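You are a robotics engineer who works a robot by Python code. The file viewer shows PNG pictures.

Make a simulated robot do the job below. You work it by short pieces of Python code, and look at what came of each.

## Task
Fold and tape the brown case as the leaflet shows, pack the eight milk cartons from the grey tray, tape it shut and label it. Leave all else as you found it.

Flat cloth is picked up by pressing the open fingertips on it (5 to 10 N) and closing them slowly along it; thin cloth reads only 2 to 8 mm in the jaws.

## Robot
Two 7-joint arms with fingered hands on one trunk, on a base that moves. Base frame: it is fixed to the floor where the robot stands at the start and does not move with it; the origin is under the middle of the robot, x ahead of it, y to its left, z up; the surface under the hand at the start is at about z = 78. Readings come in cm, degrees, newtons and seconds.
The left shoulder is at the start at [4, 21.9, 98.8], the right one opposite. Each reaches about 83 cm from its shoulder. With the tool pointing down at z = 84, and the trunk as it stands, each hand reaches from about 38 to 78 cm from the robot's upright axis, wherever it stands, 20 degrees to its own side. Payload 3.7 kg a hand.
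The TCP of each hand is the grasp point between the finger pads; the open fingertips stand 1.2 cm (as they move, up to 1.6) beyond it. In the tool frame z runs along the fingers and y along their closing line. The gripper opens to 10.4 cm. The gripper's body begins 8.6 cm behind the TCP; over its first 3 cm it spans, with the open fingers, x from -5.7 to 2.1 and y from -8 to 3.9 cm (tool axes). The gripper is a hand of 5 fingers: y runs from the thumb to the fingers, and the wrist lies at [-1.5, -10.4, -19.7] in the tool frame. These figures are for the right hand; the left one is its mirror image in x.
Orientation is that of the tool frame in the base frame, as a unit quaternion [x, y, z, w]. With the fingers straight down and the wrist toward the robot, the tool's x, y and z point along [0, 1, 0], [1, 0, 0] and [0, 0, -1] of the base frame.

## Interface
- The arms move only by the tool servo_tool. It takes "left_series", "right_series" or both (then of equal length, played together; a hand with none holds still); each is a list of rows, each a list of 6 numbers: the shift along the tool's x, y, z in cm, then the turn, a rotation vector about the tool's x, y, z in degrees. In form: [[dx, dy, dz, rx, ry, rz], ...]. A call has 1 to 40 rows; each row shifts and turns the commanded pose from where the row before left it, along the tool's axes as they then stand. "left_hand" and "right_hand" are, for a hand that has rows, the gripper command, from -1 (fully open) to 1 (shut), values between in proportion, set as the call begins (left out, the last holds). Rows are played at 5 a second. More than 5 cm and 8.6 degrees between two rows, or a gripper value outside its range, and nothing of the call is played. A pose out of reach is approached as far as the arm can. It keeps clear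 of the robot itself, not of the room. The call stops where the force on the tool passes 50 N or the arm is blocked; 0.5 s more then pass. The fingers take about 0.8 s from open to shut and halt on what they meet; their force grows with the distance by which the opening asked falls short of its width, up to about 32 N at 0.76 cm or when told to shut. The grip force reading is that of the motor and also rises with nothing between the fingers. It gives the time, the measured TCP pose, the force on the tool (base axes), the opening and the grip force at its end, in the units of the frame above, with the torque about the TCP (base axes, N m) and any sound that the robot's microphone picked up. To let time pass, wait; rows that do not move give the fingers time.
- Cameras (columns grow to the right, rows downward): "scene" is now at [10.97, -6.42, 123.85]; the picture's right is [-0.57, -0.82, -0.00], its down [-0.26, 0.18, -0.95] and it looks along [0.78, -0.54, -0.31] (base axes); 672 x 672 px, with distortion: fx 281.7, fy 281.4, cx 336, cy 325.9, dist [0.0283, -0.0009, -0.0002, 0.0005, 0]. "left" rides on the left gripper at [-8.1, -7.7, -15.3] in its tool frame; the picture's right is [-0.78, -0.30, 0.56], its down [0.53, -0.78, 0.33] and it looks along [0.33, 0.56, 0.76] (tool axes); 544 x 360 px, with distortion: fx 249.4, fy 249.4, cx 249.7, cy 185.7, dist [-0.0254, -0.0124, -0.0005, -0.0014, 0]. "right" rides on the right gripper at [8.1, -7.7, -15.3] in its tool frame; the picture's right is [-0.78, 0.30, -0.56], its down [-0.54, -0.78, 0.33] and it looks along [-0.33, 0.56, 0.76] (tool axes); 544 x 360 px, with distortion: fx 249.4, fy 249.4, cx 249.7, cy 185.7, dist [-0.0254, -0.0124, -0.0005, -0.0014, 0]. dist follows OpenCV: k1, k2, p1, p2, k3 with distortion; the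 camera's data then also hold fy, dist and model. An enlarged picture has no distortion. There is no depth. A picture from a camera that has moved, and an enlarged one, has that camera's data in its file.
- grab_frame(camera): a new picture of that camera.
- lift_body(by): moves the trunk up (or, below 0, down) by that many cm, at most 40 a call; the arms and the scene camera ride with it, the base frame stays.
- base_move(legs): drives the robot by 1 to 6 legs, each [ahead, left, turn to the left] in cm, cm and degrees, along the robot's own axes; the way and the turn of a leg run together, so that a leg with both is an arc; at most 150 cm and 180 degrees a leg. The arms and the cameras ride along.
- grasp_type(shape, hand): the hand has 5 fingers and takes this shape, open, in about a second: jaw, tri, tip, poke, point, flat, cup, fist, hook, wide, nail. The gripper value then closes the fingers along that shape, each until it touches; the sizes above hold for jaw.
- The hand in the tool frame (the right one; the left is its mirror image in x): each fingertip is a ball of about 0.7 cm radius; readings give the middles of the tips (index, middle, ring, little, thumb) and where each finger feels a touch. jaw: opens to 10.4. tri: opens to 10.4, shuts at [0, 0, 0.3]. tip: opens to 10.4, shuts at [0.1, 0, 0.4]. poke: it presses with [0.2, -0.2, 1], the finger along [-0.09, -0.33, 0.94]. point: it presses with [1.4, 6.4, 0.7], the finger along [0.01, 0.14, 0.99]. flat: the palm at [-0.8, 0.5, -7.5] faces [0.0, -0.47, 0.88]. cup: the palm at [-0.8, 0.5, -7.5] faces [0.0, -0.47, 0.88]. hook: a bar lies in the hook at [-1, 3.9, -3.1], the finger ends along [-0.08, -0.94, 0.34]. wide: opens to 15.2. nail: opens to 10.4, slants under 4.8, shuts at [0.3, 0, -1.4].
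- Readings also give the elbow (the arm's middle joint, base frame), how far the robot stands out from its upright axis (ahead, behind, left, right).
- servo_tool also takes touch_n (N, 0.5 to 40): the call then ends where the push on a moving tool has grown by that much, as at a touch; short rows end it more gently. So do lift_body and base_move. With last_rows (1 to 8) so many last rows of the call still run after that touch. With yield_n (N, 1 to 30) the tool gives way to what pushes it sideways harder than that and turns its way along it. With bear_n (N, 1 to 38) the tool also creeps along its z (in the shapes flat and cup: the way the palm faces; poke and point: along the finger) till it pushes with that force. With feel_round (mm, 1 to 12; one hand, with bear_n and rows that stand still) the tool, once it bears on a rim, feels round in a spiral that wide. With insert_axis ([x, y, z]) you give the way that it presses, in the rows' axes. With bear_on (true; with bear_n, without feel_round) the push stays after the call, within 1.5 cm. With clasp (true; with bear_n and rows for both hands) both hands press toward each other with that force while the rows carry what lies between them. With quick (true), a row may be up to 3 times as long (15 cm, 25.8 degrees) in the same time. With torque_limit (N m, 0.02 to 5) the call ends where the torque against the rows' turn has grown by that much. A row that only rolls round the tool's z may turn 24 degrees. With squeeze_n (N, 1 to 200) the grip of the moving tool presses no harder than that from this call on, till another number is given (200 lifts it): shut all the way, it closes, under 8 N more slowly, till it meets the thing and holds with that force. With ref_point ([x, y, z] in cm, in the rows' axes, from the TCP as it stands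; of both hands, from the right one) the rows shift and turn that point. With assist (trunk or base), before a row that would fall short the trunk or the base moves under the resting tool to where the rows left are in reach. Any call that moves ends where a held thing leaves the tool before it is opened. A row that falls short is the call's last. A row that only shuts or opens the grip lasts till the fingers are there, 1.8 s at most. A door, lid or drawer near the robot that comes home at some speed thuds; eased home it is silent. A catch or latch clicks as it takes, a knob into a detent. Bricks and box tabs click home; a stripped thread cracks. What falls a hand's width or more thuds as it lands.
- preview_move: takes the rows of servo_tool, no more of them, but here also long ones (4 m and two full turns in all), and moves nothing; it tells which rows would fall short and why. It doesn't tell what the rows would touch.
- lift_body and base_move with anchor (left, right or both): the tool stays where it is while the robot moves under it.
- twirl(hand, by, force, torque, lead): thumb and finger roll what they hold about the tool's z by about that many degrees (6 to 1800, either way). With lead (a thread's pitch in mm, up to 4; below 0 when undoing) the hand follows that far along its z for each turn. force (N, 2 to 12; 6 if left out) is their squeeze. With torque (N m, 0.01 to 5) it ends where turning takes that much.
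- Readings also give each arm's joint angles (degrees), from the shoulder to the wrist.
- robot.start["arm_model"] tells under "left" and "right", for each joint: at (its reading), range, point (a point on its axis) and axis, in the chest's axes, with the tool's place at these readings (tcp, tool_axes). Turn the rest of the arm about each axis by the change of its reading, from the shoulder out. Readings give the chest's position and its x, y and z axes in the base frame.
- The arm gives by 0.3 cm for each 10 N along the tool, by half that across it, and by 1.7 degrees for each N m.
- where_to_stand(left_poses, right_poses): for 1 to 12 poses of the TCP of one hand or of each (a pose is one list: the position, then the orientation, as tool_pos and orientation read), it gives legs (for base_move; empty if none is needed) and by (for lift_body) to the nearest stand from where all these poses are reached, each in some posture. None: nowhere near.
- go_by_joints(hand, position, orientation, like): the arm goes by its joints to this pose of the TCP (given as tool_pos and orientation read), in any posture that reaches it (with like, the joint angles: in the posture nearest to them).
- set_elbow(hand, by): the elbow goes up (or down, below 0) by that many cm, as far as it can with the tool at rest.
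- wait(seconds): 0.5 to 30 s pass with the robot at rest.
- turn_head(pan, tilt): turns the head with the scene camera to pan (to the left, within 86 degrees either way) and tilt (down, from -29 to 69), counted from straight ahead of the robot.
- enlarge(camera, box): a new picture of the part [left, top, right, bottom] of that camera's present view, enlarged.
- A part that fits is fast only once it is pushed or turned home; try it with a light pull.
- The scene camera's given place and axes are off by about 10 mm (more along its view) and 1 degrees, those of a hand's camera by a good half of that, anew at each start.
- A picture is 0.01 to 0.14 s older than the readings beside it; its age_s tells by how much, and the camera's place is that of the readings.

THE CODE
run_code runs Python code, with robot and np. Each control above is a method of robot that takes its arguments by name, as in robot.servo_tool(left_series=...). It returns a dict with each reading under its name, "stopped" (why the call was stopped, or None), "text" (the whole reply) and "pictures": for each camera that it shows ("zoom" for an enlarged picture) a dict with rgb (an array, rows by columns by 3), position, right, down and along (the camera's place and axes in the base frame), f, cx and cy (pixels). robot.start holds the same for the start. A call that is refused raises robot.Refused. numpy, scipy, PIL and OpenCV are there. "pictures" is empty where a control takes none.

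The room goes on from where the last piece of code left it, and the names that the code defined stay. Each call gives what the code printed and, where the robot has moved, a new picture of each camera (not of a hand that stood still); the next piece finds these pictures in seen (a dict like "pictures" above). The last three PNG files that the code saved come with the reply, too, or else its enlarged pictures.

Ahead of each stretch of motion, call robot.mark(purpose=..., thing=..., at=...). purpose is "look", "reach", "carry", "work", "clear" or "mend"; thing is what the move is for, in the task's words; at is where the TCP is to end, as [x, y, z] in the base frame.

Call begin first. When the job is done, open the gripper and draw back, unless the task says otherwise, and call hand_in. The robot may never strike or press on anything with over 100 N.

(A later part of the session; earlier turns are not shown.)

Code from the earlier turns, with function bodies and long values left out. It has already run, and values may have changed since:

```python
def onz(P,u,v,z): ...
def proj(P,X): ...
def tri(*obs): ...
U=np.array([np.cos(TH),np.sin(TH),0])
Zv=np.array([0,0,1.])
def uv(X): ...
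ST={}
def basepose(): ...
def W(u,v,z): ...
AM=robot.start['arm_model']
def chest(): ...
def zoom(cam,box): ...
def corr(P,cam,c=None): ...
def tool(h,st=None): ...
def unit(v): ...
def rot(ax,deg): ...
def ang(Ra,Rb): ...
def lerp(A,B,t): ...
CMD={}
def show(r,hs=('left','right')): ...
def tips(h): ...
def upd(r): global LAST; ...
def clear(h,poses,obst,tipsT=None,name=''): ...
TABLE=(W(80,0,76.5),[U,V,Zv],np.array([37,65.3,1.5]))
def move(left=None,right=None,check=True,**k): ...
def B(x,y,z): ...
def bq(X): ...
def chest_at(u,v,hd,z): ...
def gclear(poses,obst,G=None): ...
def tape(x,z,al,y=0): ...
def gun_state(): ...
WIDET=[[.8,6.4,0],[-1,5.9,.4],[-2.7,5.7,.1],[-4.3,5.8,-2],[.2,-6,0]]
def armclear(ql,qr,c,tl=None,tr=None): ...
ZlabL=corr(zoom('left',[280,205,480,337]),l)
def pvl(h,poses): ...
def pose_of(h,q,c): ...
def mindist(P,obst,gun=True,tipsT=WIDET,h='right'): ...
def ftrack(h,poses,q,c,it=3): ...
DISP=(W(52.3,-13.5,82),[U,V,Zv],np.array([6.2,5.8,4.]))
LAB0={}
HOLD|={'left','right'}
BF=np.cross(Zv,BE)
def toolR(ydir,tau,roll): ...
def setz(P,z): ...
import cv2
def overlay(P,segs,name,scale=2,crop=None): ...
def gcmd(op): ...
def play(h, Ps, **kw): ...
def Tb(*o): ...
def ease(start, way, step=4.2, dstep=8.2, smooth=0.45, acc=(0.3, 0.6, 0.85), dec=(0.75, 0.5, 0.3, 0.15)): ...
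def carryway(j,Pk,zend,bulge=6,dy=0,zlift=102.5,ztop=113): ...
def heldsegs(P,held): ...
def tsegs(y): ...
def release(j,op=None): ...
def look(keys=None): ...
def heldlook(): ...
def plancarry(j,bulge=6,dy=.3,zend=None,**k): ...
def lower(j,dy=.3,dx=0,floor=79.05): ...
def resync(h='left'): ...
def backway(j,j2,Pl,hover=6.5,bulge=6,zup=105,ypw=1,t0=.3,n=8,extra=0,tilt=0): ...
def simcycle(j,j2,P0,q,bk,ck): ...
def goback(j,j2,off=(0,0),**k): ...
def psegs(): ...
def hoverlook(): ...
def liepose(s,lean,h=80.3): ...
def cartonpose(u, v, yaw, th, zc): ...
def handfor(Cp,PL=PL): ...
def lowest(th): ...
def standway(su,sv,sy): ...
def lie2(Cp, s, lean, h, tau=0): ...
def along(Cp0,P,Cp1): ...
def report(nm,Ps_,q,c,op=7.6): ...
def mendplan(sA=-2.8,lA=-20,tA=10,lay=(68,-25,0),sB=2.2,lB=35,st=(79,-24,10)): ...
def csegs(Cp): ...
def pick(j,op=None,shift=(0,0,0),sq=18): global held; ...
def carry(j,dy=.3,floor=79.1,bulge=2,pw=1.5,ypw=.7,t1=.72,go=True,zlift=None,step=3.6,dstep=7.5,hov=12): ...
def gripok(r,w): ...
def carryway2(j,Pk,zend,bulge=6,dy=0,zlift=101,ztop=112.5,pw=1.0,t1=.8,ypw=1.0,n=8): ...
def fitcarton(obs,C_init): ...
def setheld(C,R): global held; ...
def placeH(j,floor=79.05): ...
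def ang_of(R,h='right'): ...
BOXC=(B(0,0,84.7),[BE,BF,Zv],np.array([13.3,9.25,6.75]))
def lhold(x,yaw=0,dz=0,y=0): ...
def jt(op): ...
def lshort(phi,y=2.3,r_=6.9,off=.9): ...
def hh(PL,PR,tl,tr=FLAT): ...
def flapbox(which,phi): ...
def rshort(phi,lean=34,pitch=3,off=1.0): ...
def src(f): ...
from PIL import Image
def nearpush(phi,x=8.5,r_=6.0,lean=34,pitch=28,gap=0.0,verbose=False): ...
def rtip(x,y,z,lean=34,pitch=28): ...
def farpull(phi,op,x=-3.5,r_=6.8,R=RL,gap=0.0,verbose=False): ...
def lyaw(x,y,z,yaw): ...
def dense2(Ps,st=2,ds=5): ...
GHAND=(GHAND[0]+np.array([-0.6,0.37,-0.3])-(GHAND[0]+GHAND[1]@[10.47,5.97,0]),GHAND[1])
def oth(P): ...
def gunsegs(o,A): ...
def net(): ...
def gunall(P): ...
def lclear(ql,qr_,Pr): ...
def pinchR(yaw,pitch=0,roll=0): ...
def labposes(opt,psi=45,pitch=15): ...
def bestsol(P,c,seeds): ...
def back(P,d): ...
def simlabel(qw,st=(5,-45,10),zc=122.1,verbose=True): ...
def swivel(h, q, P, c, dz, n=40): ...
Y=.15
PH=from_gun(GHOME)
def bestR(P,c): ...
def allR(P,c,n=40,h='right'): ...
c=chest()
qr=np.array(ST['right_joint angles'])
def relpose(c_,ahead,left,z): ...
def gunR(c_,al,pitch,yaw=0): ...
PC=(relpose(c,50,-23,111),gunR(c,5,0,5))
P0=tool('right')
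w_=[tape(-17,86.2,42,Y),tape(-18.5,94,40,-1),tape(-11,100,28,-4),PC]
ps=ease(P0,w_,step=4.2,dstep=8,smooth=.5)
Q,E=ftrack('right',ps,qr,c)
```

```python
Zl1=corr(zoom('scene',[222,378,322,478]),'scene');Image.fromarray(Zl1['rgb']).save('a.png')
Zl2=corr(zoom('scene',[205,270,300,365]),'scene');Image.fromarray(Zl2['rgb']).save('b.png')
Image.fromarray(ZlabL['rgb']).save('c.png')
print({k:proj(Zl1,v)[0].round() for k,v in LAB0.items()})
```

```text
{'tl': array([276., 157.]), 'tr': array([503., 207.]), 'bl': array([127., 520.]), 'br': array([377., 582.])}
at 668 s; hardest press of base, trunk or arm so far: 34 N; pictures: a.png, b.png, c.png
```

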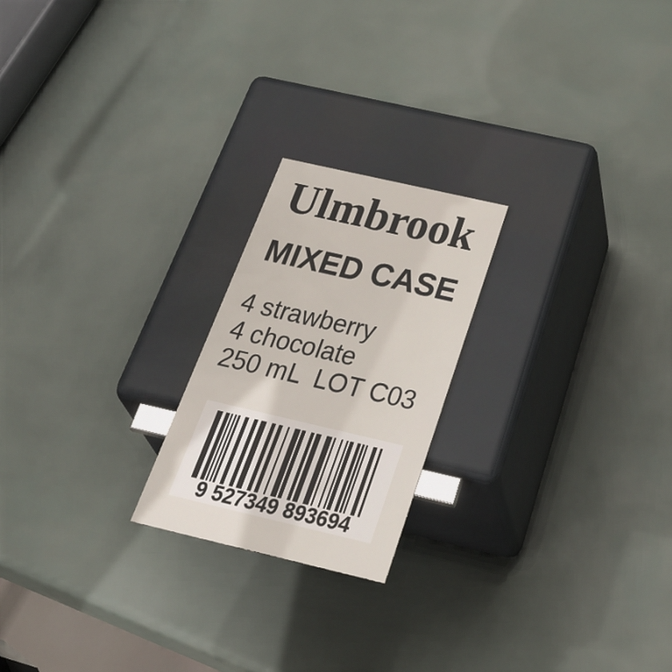

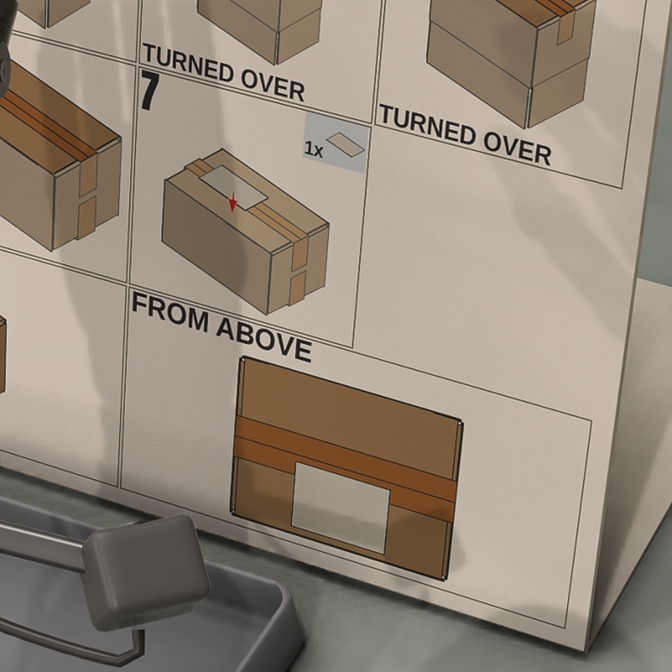

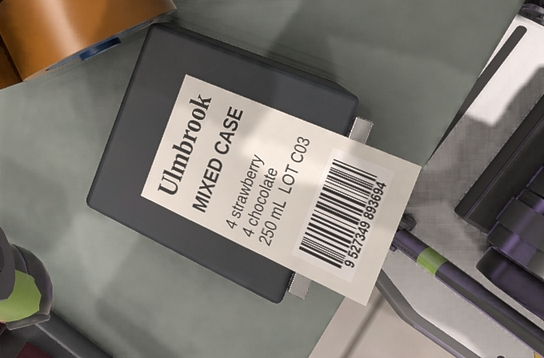

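```python
H=cv2.getPerspectiveTransform(np.float32([[243,356],[463,420],[446,580],[231,513]]),np.float32([[-13.2,9.2],[13.2,9.2],[13.2,-9.2],[-13.2,-9.2]]))
print(cv2.perspectiveTransform(np.float32([[[296,461],[389,490],[383,554],[292,525]]]),H)[0].round(2))
obs=dict(tl=(282,159),tr=(510,206),bl=(131,521),br=(386,582),barRf=(459,505),barRb=(461,479),barLf=(131,428),barLb=(143,404))
for k,(u,v) in obs.items(): print(k,uv(onz(Zl1,u,v,86.2)).round(2))
obsL=dict(tl=(141,197),tr=(186,74),bl=(367,305),br=(421,167))
for k,(u,v) in obsL.items():
    X,res=tri((Zl1,*obs[k]),(ZlabL,u,v));print(k,uv(X).round(2),res,'left on z',uv(onz(ZlabL,u,v,86.2)).round(2))
print(uv(Zl1['position']),uv(ZlabL['position']))
```

```text
[[-5.8  -0.9 ]
 [ 5.51 -1.  ]
 [ 5.54 -8.47]
 [-5.63 -8.39]]
tl [53.99 -9.05 86.2 ]
tr [ 55.14 -16.52  86.2 ]
bl [ 42.89 -10.67  86.2 ]
br [ 44.01 -18.12  86.2 ]
barRf [ 46.54 -19.08  86.2 ]
barRb [ 47.19 -18.81  86.2 ]
barLf [45.08 -9.25 86.2 ]
barLb [45.8  -9.19 86.2 ]
tl [53.95 -8.91 86.25] [0.15 0.15] left on z [53.9  -8.75 86.2 ]
tr [ 55.06 -16.39  86.23] [0.15 0.15] left on z [ 55.   -16.25  86.2 ]
bl [ 42.86 -10.6   86.25] [0.09 0.09] left on z [ 42.81 -10.49  86.2 ]
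br [ 43.96 -17.94  86.15] [0.17 0.17] left on z [ 43.89 -17.79  86.2 ]
[ 33.22 -33.01 142.53] [ 54.08 -20.57 125.27]
at 668 s; hardest press of base, trunk or arm so far: 34 N; pictures: none, as the robot has not moved
```

```python
LAB=dict(tl=W(53.93,-8.9,86.22),tr=W(55.05,-16.38,86.22),bl=W(42.85,-10.58,86.22),br=W(43.95,-17.96,86.22))
La=unit((LAB['tl']+LAB['tr']-LAB['bl']-LAB['br']));Lb=np.cross(Zv,La);LC=sum(LAB.values())/4;yawL=np.degrees(np.arctan2(*uv(La)[1::-1]));print(uv(LC),yawL)
PP=(LC-La*4.35,pinchR(yawL));ql0=np.array(ST['left_joint angles'])
print('clear',np.round(mindist(PP,[TABLE,DISP],False,jt(3),'left')[0],1))
yawB=np.degrees(np.arctan2(*uv(BF)[1::-1]))
def placeP(p,gap=0,d=9.95,x=0,y=-4.7,yaw=0):
    R=pinchR(yawB+90+yaw,p);return (B(x-5.6,y,91.45+gap)-R[:,2]*d,R)
for st in[(2,-36,-11),(-2,-36,-11),(2,-40,-5),(0,-40,0)]:
    c_=chest_at(*st,122.05);Pw=pose_of('left',ql0,c_);pre=back(PP,5)
    ps=ease(Pw,[(W(37,-4,96),lerp(Pw,PP,.7)[1]),pre,PP],step=4,dstep=7,smooth=.5);Q,E=ftrack('left',ps,ql0,c_)
    print(st,uv(Pw[0]).round(),len(ps),Q[-1].round(),E.max().round(1),'min',Q.min(0).round(),'max',Q.max(0).round(),np.array([mindist(P,[TABLE,DISP],False,jt(3),'left')[0] for P in ps]).min(0).round(1))
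    LCAR=(relpose(c_,50,14,106),pinchR(st[2],15));ps2=ease(PP,[(PP[0]-La*5+Zv*3,PP[1]),LCAR],step=4,dstep=7,smooth=.5);Q2,E2=ftrack('left',ps2,Q[-1],c_);print('    carry',Q2[-1].round(),E2.max().round(1),Q2[:,5].min().round())
    for st2 in[(78,-104,90),(84,-102,95),(70,-104,85)]:
        c2=chest_at(*st2,122.05);Pc=pose_of('left',Q2[-1],c2);ps3=ease(Pc,[placeP(48,4),placeP(48)],step=4,dstep=7,smooth=.5);Q3,E3=ftrack('left',ps3,Q2[-1],c2)
        print('        ',st2,bq(Pc[0]).round(),Q3[-1].round(),E3.max().round(1),Q3[:,5].min().round(),Q3[:,5].max().round(),np.abs(np.diff(Q3,axis=0)).max().round())
print(np.round(mindist(placeP(48),[BOXC],False,jt(0),'left')[0],1),np.round(mindist(placeP(40),[BOXC],False,jt(0),'left')[0],1))
```

```text
[ 48.95 -13.46  86.22] 8.361423951757972
clear [4.9 0.4]
(2, -36, -11) [ 48.  10. 108.] 14 [-22.  -2.   8.  82.  10.  67. -10.] 0.0 min [-40.  -3.   7.  82.  10.  19. -10.] max [-22.  13.  40. 119.  32.  69.  -6.] [4.9 0.4]
    carry [-10. -11.  -7. 123.   5.  -2. -18.] 0.0 -2.0
         (78, -104, 90) [  5.  -9. 106.] [  2. -22.  -9. 118. -24. -42.  -1.] 0.0 -46.0 -5.0 17.0
         (84, -102, 95) [  4.  -7. 106.] [  1. -21.  -4. 122.  -8. -44. -14.] 0.0 -48.0 -5.0 11.0
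         (70, -104, 85) [  4. -12. 106.] [  2. -22. -18. 114. -45. -44.  18.] 0.0 -48.0 -4.0 37.0
(-2, -36, -11) [ 44.  10. 108.] 14 [-15.  -0.   7.  78.  12.  65. -11.] 0.0 min [-35.  -2.   7.  78.  11.  19. -12.] max [-15.  13.  40. 118.  32.  66.  -7.] [4.9 0.4]
    carry [-10. -11.  -7. 123.   7.  -2. -20.] 0.0 -2.0
         (78, -104, 90) [  5.  -9. 106.] [  2. -22.  -8. 118. -23. -42.  -2.] 0.0 -45.0 -5.0 18.0
         (84, -102, 95) [  4.  -7. 106.] [  1. -22.  -3. 122.  -8. -44. -16.] 0.0 -48.0 -5.0 11.0
         (70, -104, 85) [  4. -12. 106.] [  2. -22. -18. 114. -45. -44.  18.] 0.0 -47.0 -4.0 38.0
(2, -40, -5) [ 43.  11. 108.] 14 [-18.   3.   5.  80.  11.  66.  -7.] 0.0 min [-37.   2.   5.  80.  11.  19.  -7.] max [-18.  13.  40. 118.  32.  67.  -4.] [4.9 0.4]
    carry [-10. -11.  -7. 123.   6.  -2. -19.] 0.0 -2.0
         (78, -104, 90) [  5.  -9. 106.] [  2. -22.  -9. 118. -24. -42.  -2.] 0.0 -46.0 -5.0 18.0
         (84, -102, 95) [  4.  -7. 106.] [  1. -21.  -3. 122.  -8. -44. -15.] 0.0 -48.0 -5.0 11.0
         (70, -104, 85) [  4. -12. 106.] [  2. -22. -18. 114. -45. -44.  18.] 0.0 -48.0 -4.0 38.0
(0, -40, 0) [ 36.  14. 108.] 14 [-12.   4.  -0.  75.  11.  64.  -8.] 0.0 min [-31.   4.  -0.  75.  11.  19.  -8.] max [-12.  13.  40. 117.  32.  65.  -7.] [4.9 0.4]
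    carry [-10. -11.  -7. 123.   8.  -2. -21.] 0.0 -2.0
         (78, -104, 90) [  5.  -9. 106.] [  2. -22.  -9. 118. -24. -42.  -2.] 0.0 -46.0 -5.0 19.0
         (84, -102, 95) [  4.  -7. 106.] [  1. -22.  -3. 122.  -8. -44. -16.] 0.0 -48.0 -5.0 10.0
         (70, -104, 85) [  4. -12. 106.] [  2. -22. -18. 114. -45. -44.  18.] 0.0 -47.0 -4.0 38.0
[5.9] [4.9]
at 668 s; hardest press of base, trunk or arm so far: 34 N; pictures: none, as the robot has not moved
```

```python
robot.mark(purpose='reach',thing='label on its dispenser',at=list(PP[0]))
r=upd(robot.base_move(legs=[[-20,0,0]]));CMD.clear();print(r['stopped'],basepose())
r=upd(robot.grasp_type(shape='tri',hand='left'));show(r);print(ST['left_fingertips'])
```

```text
None [  2.54 -32.83 -10.9 ]
stopped: None t 671.0
left uv [ 48.59  14.04 108.01] F [-0.36  0.06  0.1 ] T [ 0.01 -0.   -0.03] gap 9.5 grip 0.1 q [-24.1, 13.5, 41.3, 117.4, 32.8, 16.9, -7.3]
right uv [ 47.4  -64.34 111.11] F [ 0.31  0.03 -4.1 ] T [-0.    0.01 -0.01] gap 10.03 grip 31.9 q [24.4, 48.4, -56.9, 122.1, 106.2, 78.8, -44.8]
  | right_touch: [[0.53, 5.79, -2.53], [-1.04, 5.81, 0.25], [-2.57, 5.65, -2.45], [-4.07, 4.94, -2.42], [0.26, -4.58, -2.6]]
  | hardest press of base, trunk or arm so far: 34 N
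[[-0.93, 5.75, 0.38], [0.91, 5.91, 0.4], [2.5, -0.64, -5.32], [3.72, -0.92, -5.81], [0.02, -5.76, 0.16]]
at 671 s; hardest press of base, trunk or arm so far: 34 N; pictures: scene, right, left
```

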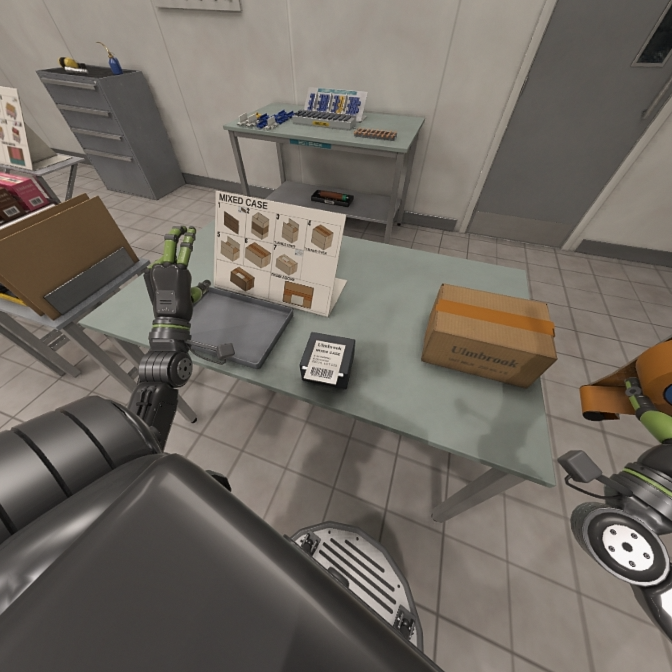

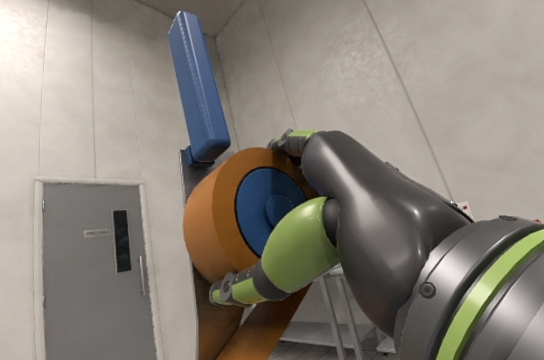

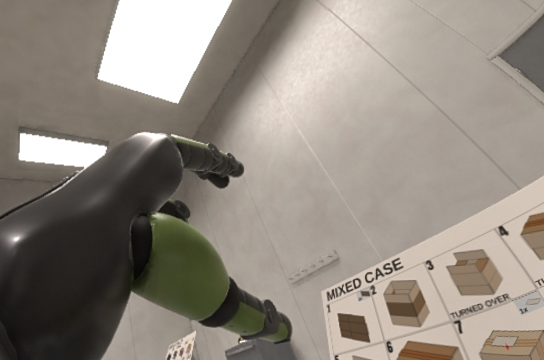

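```python
Zl3=corr(zoom('scene',[285,320,370,405]),'scene');print({k:proj(Zl3,v)[0].round() for k,v in LAB.items()});Image.fromarray(Zl3['rgb']).save('a.png')
c=chest();Pw=tool('left');pre=back(PP,4.5)
ps=ease(Pw,[(W(38,-3,96),lerp(Pw,PP,.7)[1]),(pre[0]-La*1.5+Zv*.5,pre[1]),pre],step=4,dstep=7,smooth=.5);Q,E=ftrack('left',ps,ST['left_joint angles'],c);print(len(ps),Q[-1].round(),E.max(),np.array([mindist(P,[TABLE,DISP],False,jt(5),'left')[0] for P in ps]).min(0).round(1))
if 'every row' in pvl('left',ps+[PP]):
    r=play('left',ps,left_hand=gcmd(3));show(r,['left']);print(ST['left_fingertips'],uv(tool('left')[0]-pre[0]),ang(tool('left')[1],pre[1]))
    ZL1=corr(zoom('left',[200,120,440,280]),'left');overlay(ZL1,[[LAB[k] for k in('tl','tr','br','bl','tl')]],'b.png',2)
```

```text
{'tl': array([246., 156.]), 'tr': array([477., 196.]), 'bl': array([148., 451.]), 'br': array([399., 500.])}
14 [-28.  -7.   4.  86.   8.  71. -14.] 3.7649647244884475e-07 [4.8 4.9]
15 every row is in reach
stopped: None t 675.4
left uv [ 40.13 -14.73  86.27] F [ 0.27 -0.1   0.2 ] T [ 0.05 -0.01 -0.01] gap 2.87 grip 0.0 q [-26.0, 11.2, -18.0, 85.8, 33.4, 78.4, -33.1]
  | right_touch: [[0.59, 5.77, -2.47], [-1.07, 5.83, 0.34], [-2.62, 5.57, -2.37], [-4.12, 4.9, -2.37], [0.32, -4.62, -2.63]]
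  | left joints allow a turn about the tool's z of: [290.0, -330.0]
  | hardest press of base, trunk or arm so far: 34 N
[[-0.87, 2.13, 0.34], [0.84, 2.18, 0.41], [2.49, -0.66, -5.51], [3.53, -0.77, -6.23], [0.07, -2.33, 0.31]] [-0.05  0.01  0.05] 0.32489509240871534
at 675 s; hardest press of base, trunk or arm so far: 34 N; pictures: scene, left, a.png, b.png
```

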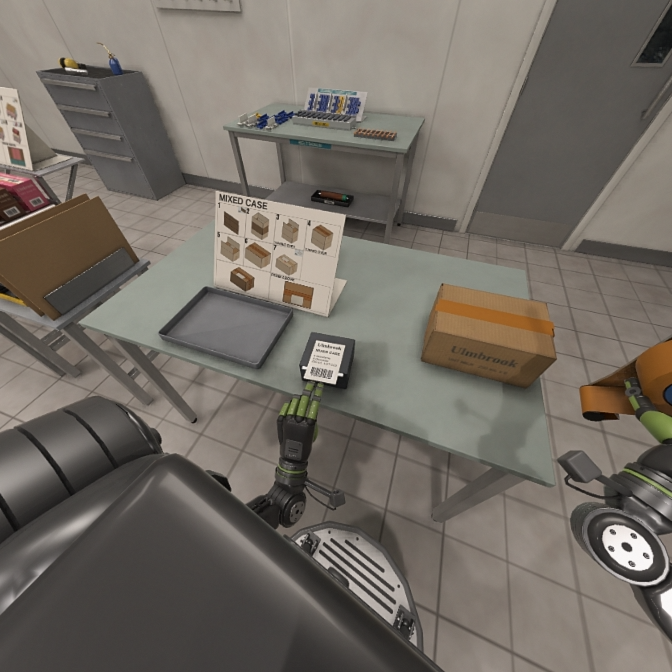

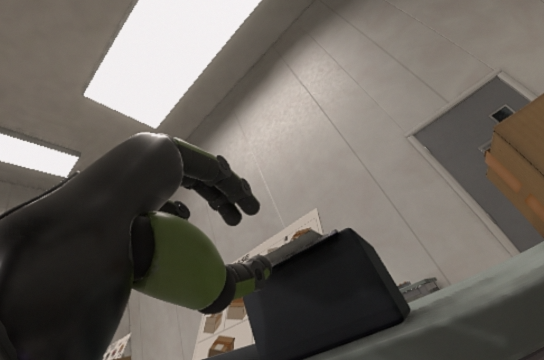

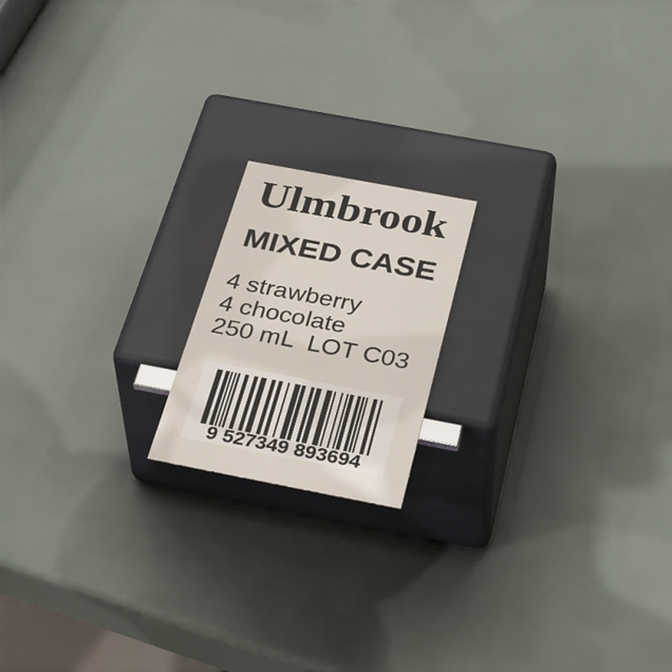

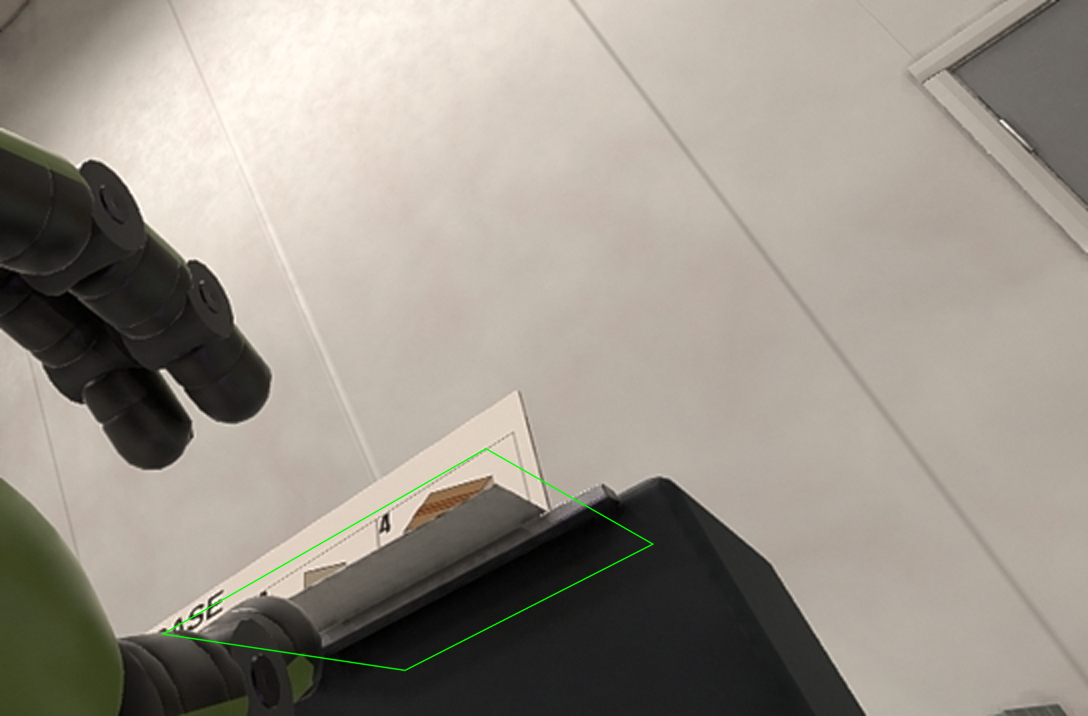

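```python
X,res=tri((ZL1,494/2,484/2),(Zl1,386,582),(ZlabL,421,167));print(uv(X),res)
X,res=tri((ZL1,494/2,484/2),(Zl3,402,508));print(uv(X),res)
X,res=tri((ZL1,494/2,484/2),(ZlabL,421,167));print(uv(X),res)
for k,o3 in dict(tl=(248,161),tr=(477,201),bl=(148,458),br=(402,508)).items():
    X,res=tri((Zl3,*o3),(Zl1,*obs[k]),(ZlabL,*obsL[k]));print(k,uv(X),res)
# check the camera against the fingertips
T=tips('left');print(proj(ZL1,T[[0,1,4]])*2)
Zs4=corr(zoom('scene',[285,345,355,415]),'scene');overlay(Zs4,[[LAB[k] for k in('tl','tr','br','bl','tl')]]+[[t+.72*(np.cos(a)*np.array(Zs4['right'])+np.sin(a)*np.array(Zs4['down'])) for a in np.linspace(0,6.28,20)] for t in T[[0,1,4]]],'a.png',1)
overlay(ZL1,[[t+.72*(np.cos(a)*np.array(ZL1['right'])+np.sin(a)*np.array(ZL1['down'])) for a in np.linspace(0,6.28,20)] for t in T[[0,1,4]]],'b.png',2)
Zs5=corr(zoom('left',[470,90,544,240]),'left');Image.fromarray(Zs5['rgb']).resize((1088,716)).save('c.png')
```

```text
[ 43.94 -17.84  85.63] [0.06 0.22 0.21]
[ 44.03 -17.89  85.6 ] [0.11 0.11]
[ 43.76 -17.81  85.54] [0.08 0.08]
tl [53.97 -8.87 86.  ] [0.09 0.13 0.19]
tr [ 55.09 -16.37  85.98] [0.06 0.16 0.16]
bl [ 42.82 -10.55  86.01] [0.07 0.11 0.12]
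br [ 43.93 -17.96  85.96] [0.11 0.15 0.21]
[[224.98 384.66]
 [152.93 432.23]
 [264.47 654.01]]
at 675 s; hardest press of base, trunk or arm so far: 34 N; pictures: a.png, b.png, c.png
```

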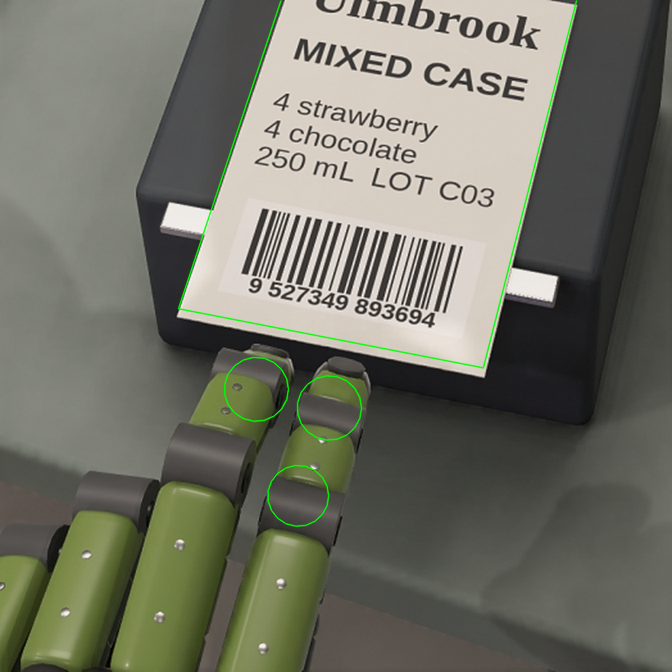

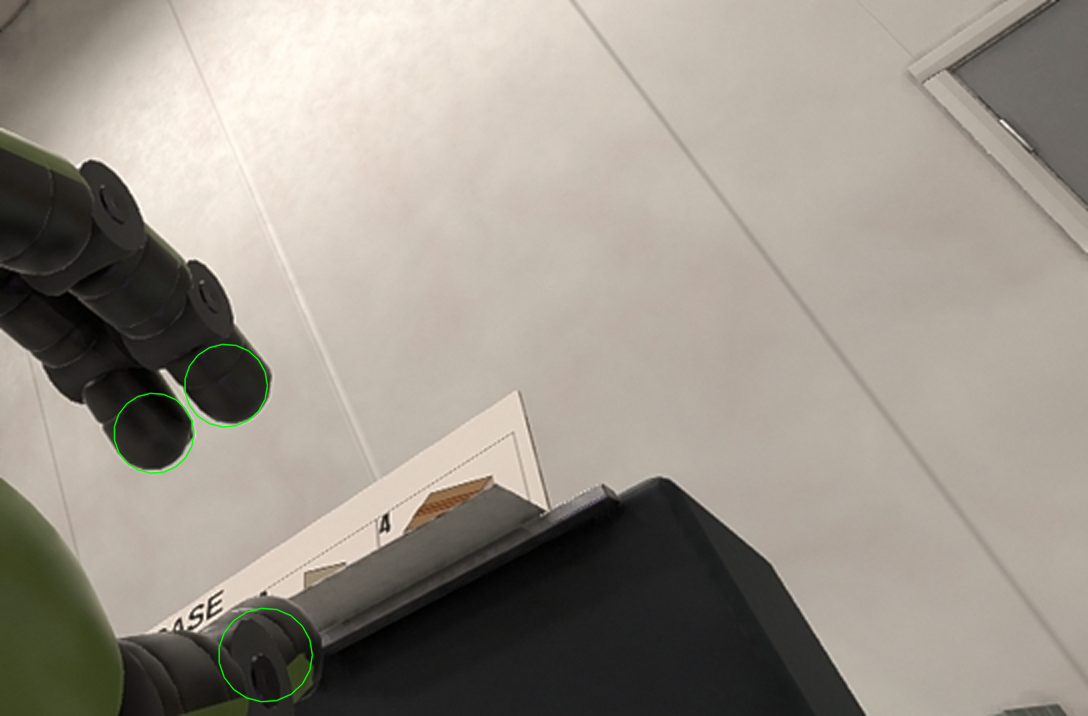

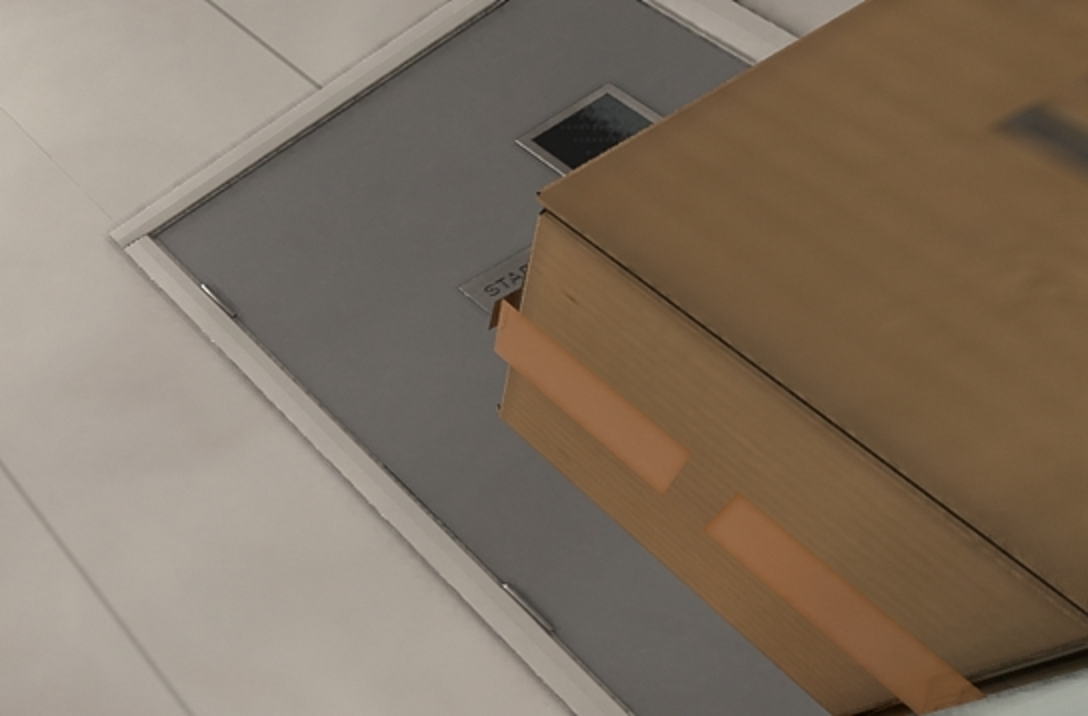

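```python
PP=(setz(LC-La*4.45+Lb*.05,85.68) if False else np.r_[(LC-La*4.45+Lb*.05)[:2],85.68],pinchR(yawL))
robot.mark(purpose='reach',thing='label: pinch its free end',at=list(PP[0]))
r=move(left=[(PP[0]-La*2.8,PP[1]),PP],step=1.2,touch_n=3)
ZL1=corr(zoom('left',[200,120,440,280]),'left');Image.fromarray(ZL1['rgb']).resize((1088,716)).save('a.png')
if not r['stopped'] and not r.get('left_touch'):
    r=upd(robot.servo_tool(left_series=[[0]*6],left_hand=1,squeeze_n=12));show(r,['left']);print(ST['left_fingertips'])
    ZL2=corr(zoom('left',[200,120,440,280]),'left');Image.fromarray(ZL2['rgb']).resize((1088,716)).save('b.png')
    Zs4=corr(zoom('scene',[285,325,370,410]),'scene');Image.fromarray(Zs4['rgb']).save('c.png')
```

```text
stopped: None t 677.5
left uv [ 44.58 -14.07  85.82] F [-0.03  0.54  0.2 ] T [ 0.01 -0.    0.01] gap 2.87 grip 0.1 q [-19.6, 11.5, -16.5, 81.3, 34.8, 75.6, -31.3]
  | right_touch: [[0.58, 5.84, -2.44], [-0.95, 5.93, 0.33], [-2.55, 5.62, -2.41], [-4.11, 4.89, -2.38], [0.29, -4.64, -2.66]]
  | left joints allow a turn about the tool's z of: [280.0, -130.0]
  | hardest press of base, trunk or arm so far: 34 N
   left 4 rows; off target [ 0.05 -0.02  0.14] 0.26
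stopped: None t 679.0
left uv [ 44.54 -14.15  85.78] F [-0.52  0.42  0.2 ] T [-0.02 -0.01  0.  ] gap 0.0 grip 12.2 q [-19.7, 11.5, -16.5, 81.3, 34.8, 75.6, -31.3]
  | left_mean force: [-0.11, -0.04, 0.08]
  | left_touch: [[-0.95, -0.14, 0.37], [0.9, -0.12, 0.26], -, -, [0.01, -0.2, 0.12]]
  | right_mean force: [0.02, -0.11, -4.04]
  | right_touch: [[0.59, 5.9, -2.48], [-1.02, 5.86, 0.33], [-2.53, 5.59, -2.36], [-4.11, 4.88, -2.5], [0.31, -4.63, -2.58]]
  | left joints allow a turn about the tool's z of: [280.0, -130.0]
  | hardest press of base, trunk or arm so far: 34 N
[[-0.94, 0.45, 0.35], [0.94, 0.45, 0.3], [2.5, -0.68, -5.69], [3.67, -0.79, -6.3], [-0.04, -0.74, 0.22]]
at 679 s; hardest press of base, trunk or arm so far: 34 N; pictures: scene, left, a.png, b.png, c.png
```

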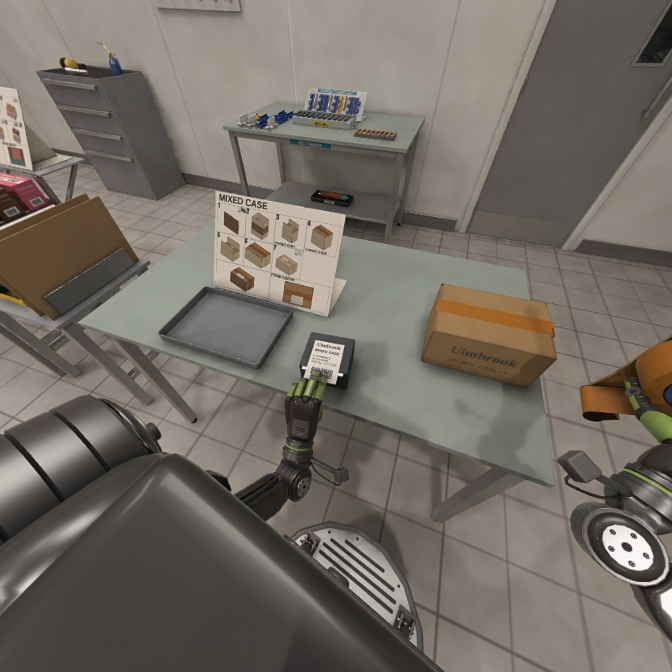

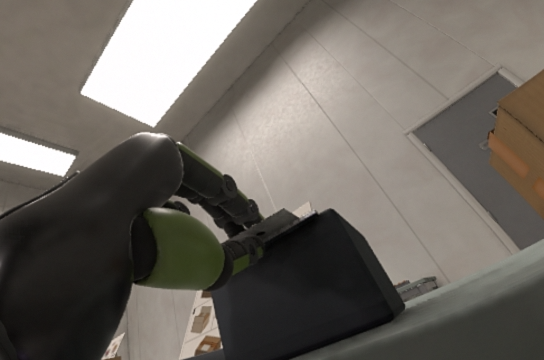

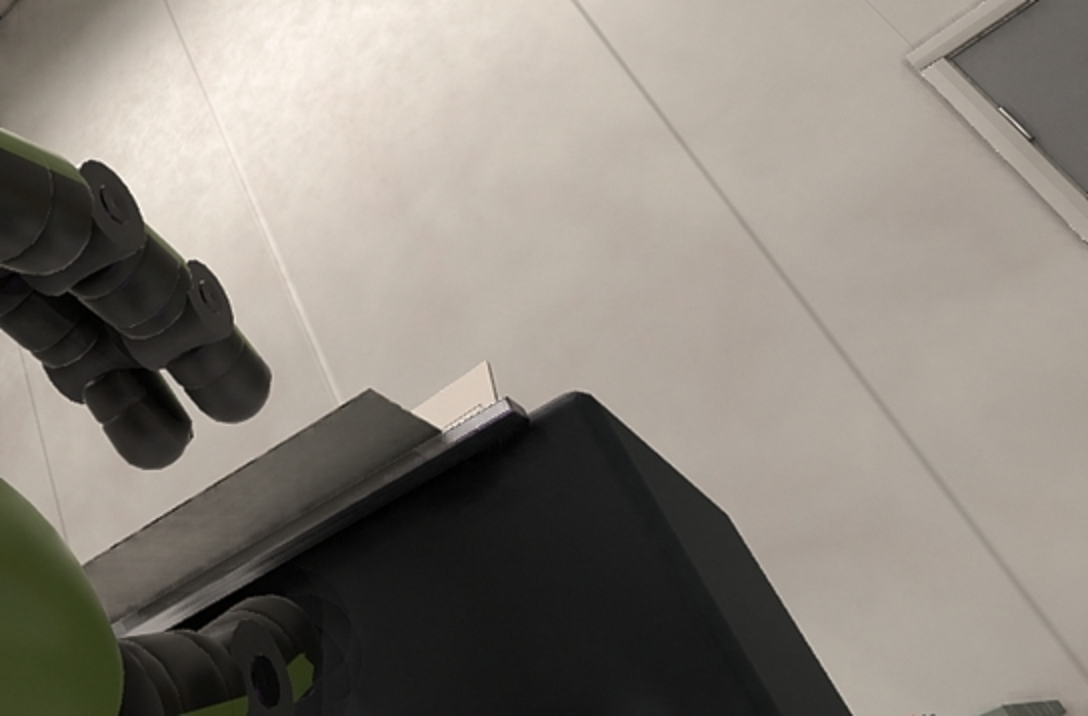

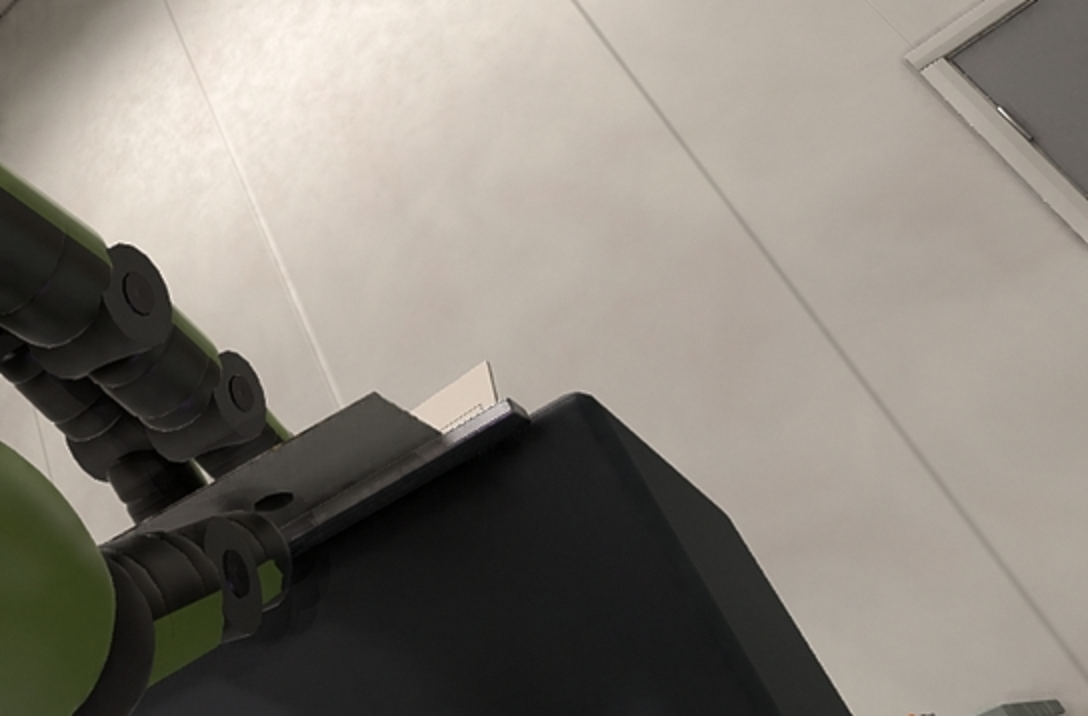

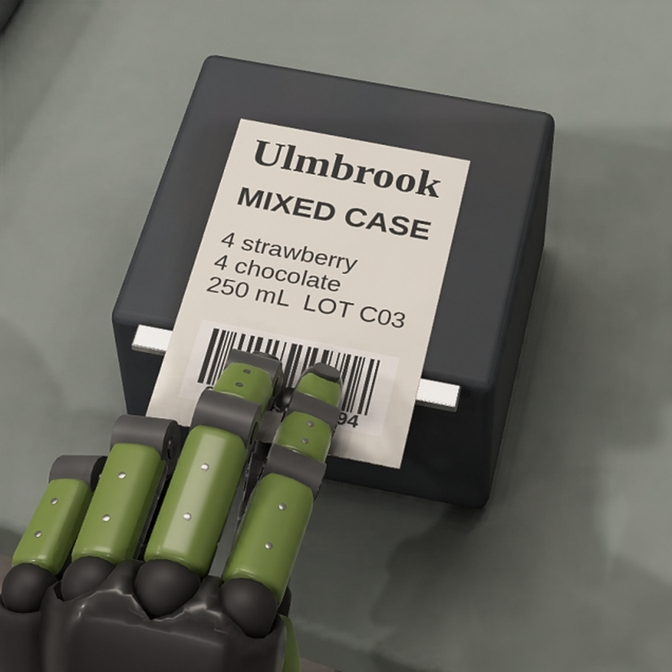

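```python
P0=tool('left');LH0=(P0[1].T@(np.r_[LC[:2],85.62]-P0[0]));print('label centre in tool',LH0)
robot.mark(purpose='carry',thing='label: off the dispenser',at=list(P0[0]-La*5+Zv*4))
CMD.pop('left',None)
r=move(left=[(P0[0]-La*1.2+Zv*.5,P0[1]),(P0[0]-La*3+Zv*2,P0[1])],step=.6,touch_n=8);print(ST['left_fingertips'])
ZL2=corr(zoom('left',[200,120,440,280]),'left');Image.fromarray(ZL2['rgb']).resize((1088,716)).save('b.png')
Zs4=corr(zoom('scene',[275,325,370,420]),'scene');Image.fromarray(Zs4['rgb']).save('c.png')
```

```text
label centre in tool [ 0.07 -0.14  4.46]
stopped: None t 681.0
left uv [ 41.36 -14.34  87.61] F [ 0.41  0.08 -0.7 ] T [0.02 0.02 0.02] gap 0.0 grip 12.5 q [-25.8, 12.5, -17.4, 89.5, 34.9, 75.1, -34.5]
  | left_touch: [[-0.81, -0.19, 0.33], [0.92, -0.03, 0.27], -, -, [0.04, -0.14, 0.26]]
  | right_touch: [[0.57, 5.93, -2.47], [-0.98, 5.88, 0.34], [-2.56, 5.59, -2.3], [-4.05, 4.94, -2.42], [0.31, -4.61, -2.63]]
  | left joints allow a turn about the tool's z of: [270.0, -330.0]
  | hardest press of base, trunk or arm so far: 34 N
   left 7 rows; off target [-0.21  0.25 -0.17] 0.16
[[-0.72, 0.31, 0.33], [0.94, 0.45, 0.3], [2.46, -0.49, -6.48], [3.69, -0.6, -7.03], [-0.04, -0.74, 0.22]]
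at 681 s; hardest press of base, trunk or arm so far: 34 N; pictures: scene, left, b.png, c.png
```

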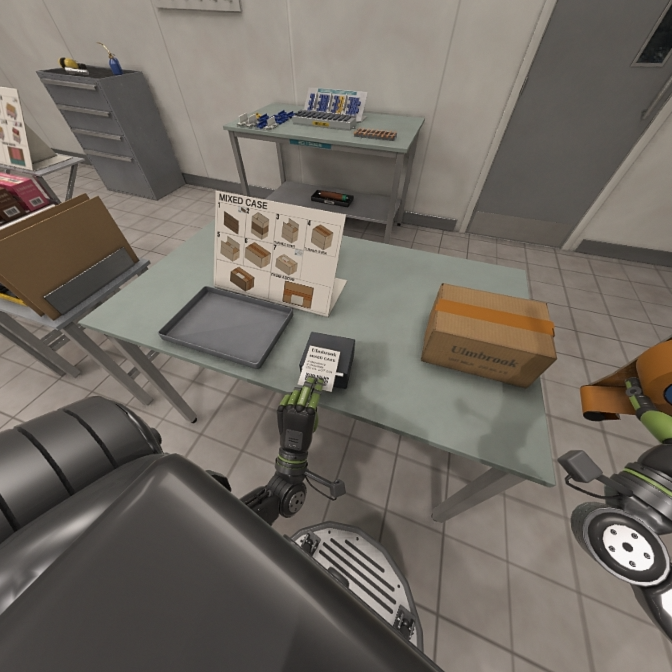

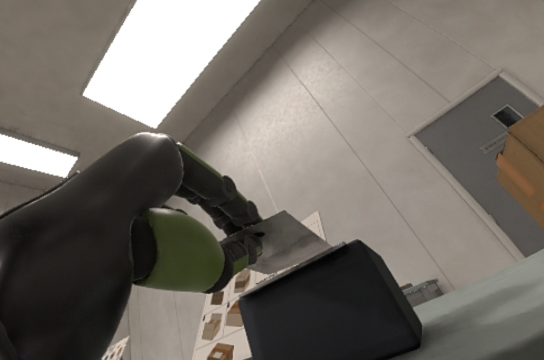

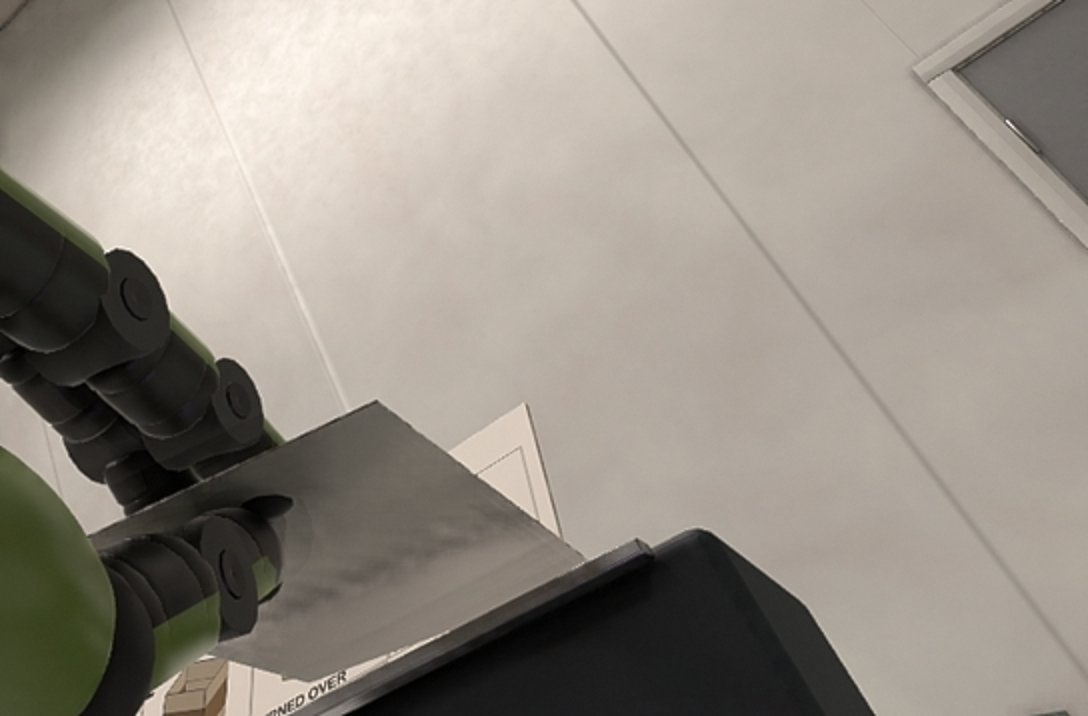

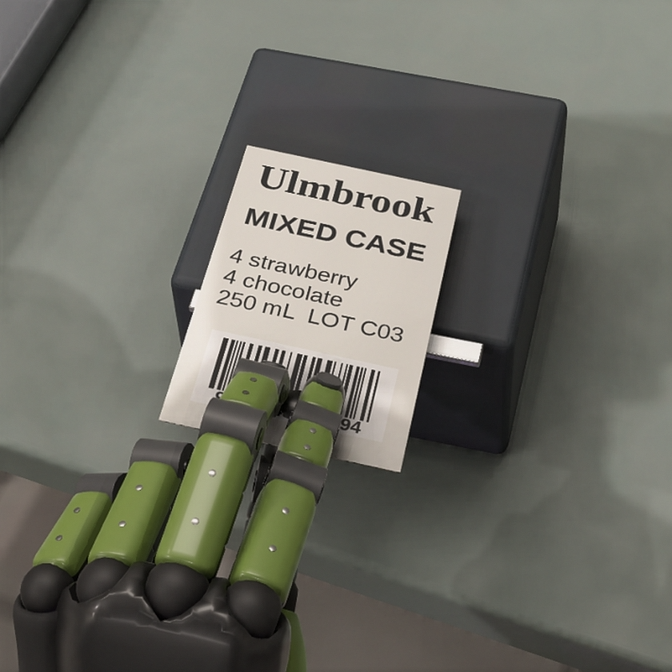

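```python
c=chest();P0=tool('left');ql0=np.array(ST['left_joint angles']);qr=np.array(ST['right_joint angles'])
def placeP(p,gap=0,d=10.05,x=0,y=-4.7,yaw=0):
    R=pinchR(yawB-90+yaw,p);return (B(x+5.6,y,91.45+gap)-R[:,2]*d,R)
def carry_to(P,c_from,c_to): # pose that rides from chest c_from to become P at c_to
    return (c_from[0]+c_from[1]@(c_to[1].T@(P[0]-c_to[0])),c_from[1]@c_to[1].T@P[1])
def pressP(x,y,dz=0,yaw=0): return (B(x,y,91.45+1.05+dz),toolR(rot(Zv,-yaw)@BF,0,0))
for st in[(14,-44,-15),(16,-42,-11),(13,-46,-22),(18,-38,-11),(16,-40,-20)]:
    c2=chest_at(*st,122.05);PRE=placeP(45,6,x=-2)
    Pc=carry_to(PRE,c,c2);mid=lerp(P0,Pc,.45);mid=(mid[0]+Zv*4-U*2,mid[1])
    ps=ease(P0,[(P0[0]+Zv*3-La*.5,P0[1]),mid,Pc],step=4,dstep=7,smooth=.6);Q,E=ftrack('left',ps,ql0,c)
    print(st,uv(Pc[0]).round(),len(ps),Q[-1].round(),E.max().round(1),'dq',np.abs(np.diff(Q,axis=0)).max().round(),'j6',Q[:,5].min().round(),np.array([mindist(P,[TABLE,DISP,BOXC],False,jt(0),'left')[0] for P in ps]).min(0).round(1),min(armclear(q,qr,c,jt(0),WIDET) for q in Q[::2]))
    p2=dense2([PRE,placeP(48),back(placeP(48),4)]);Q2,E2=ftrack('left',p2,Q[-1],c2)
    p3=dense2([back(placeP(48),4),pressP(0,-4.7,3,20),pressP(0,-4.7,0,20),pressP(4,-4.7,0,20),pressP(-4,-4.7,0,20)]);Q3,E3=ftrack('left',p3,Q2[-1],c2)
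    print('     place',Q2[-3].round(),E2.max().round(1),'press',Q3[-1].round(),E3.max().round(1),np.abs(np.diff(Q3,axis=0)).max().round(),Q3[:,5].round()[::3])
```

```text
(14, -44, -15) [ 56. -30. 105.] 19 [ 82.  57. -99.  90.   3.  39.  75.] 0.0 dq 22.0 j6 15.0 [ 9.4  4.3 14.4] 28.1
     place [  78.   52. -100.   86.    2.   36.   71.] 0.0 press [ 116.   21. -147.  107.   49.  -38.  110.] 0.0 8.0 [ 31.  11.  -7. -21. -30. -35. -37. -37.]
(16, -42, -11) [ 54. -36. 105.] 19 [  91.   49. -112.   91.   17.   36.   64.] 0.0 dq 24.0 j6 10.0 [ 9.4  4.3 14. ] 23.2
     place [  86.   44. -112.   87.   17.   34.   61.] 0.0 press [ 100.   26. -122.  105.   49.  -55.   93.] 0.0 7.0 [ 28.   8. -12. -30. -45. -56. -57. -56.]
(13, -46, -22) [ 56. -21. 105.] 18 [ 59.  69. -71.  93. -14.  42.  86.] 0.0 dq 24.0 j6 22.0 [ 9.4  4.3 19.3] 31.1
     place [ 57.  64. -73.  90. -16.  39.  83.] 0.0 press [ 105.   47. -129.  113.   45.  -54.   92.] 45.6 62.0 [ 35.  16. -18. -26. -42. -55. -56. -55.]
(18, -38, -11) [ 52. -40. 105.] 19 [  97.   43. -121.   95.   35.   31.   50.] 0.0 dq 27.0 j6 3.0 [ 9.4  4.3 15. ] 19.0
     place [  91.   38. -121.   90.   35.   29.   47.] 0.0 press [ 79.  25. -95. 104.  41. -74.  81.] 0.0 9.0 [ 23.  -0. -25. -46. -63. -76. -75. -75.]
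(16, -40, -20) [ 55. -30. 105.] 18 [  85.   62. -103.   99.    9.   30.   69.] 0.0 dq 27.0 j6 11.0 [ 9.4  4.3 15.2] 27.2
     place [  79.   56. -103.   95.    9.   27.   65.] 0.0 press [ 103.   33. -126.  111.   47.  -58.  100.] 0.0 7.0 [ 22.   2. -17. -34. -48. -59. -59. -59.]
at 681 s; hardest press of base, trunk or arm so far: 34 N; pictures: none, as the robot has not moved
```

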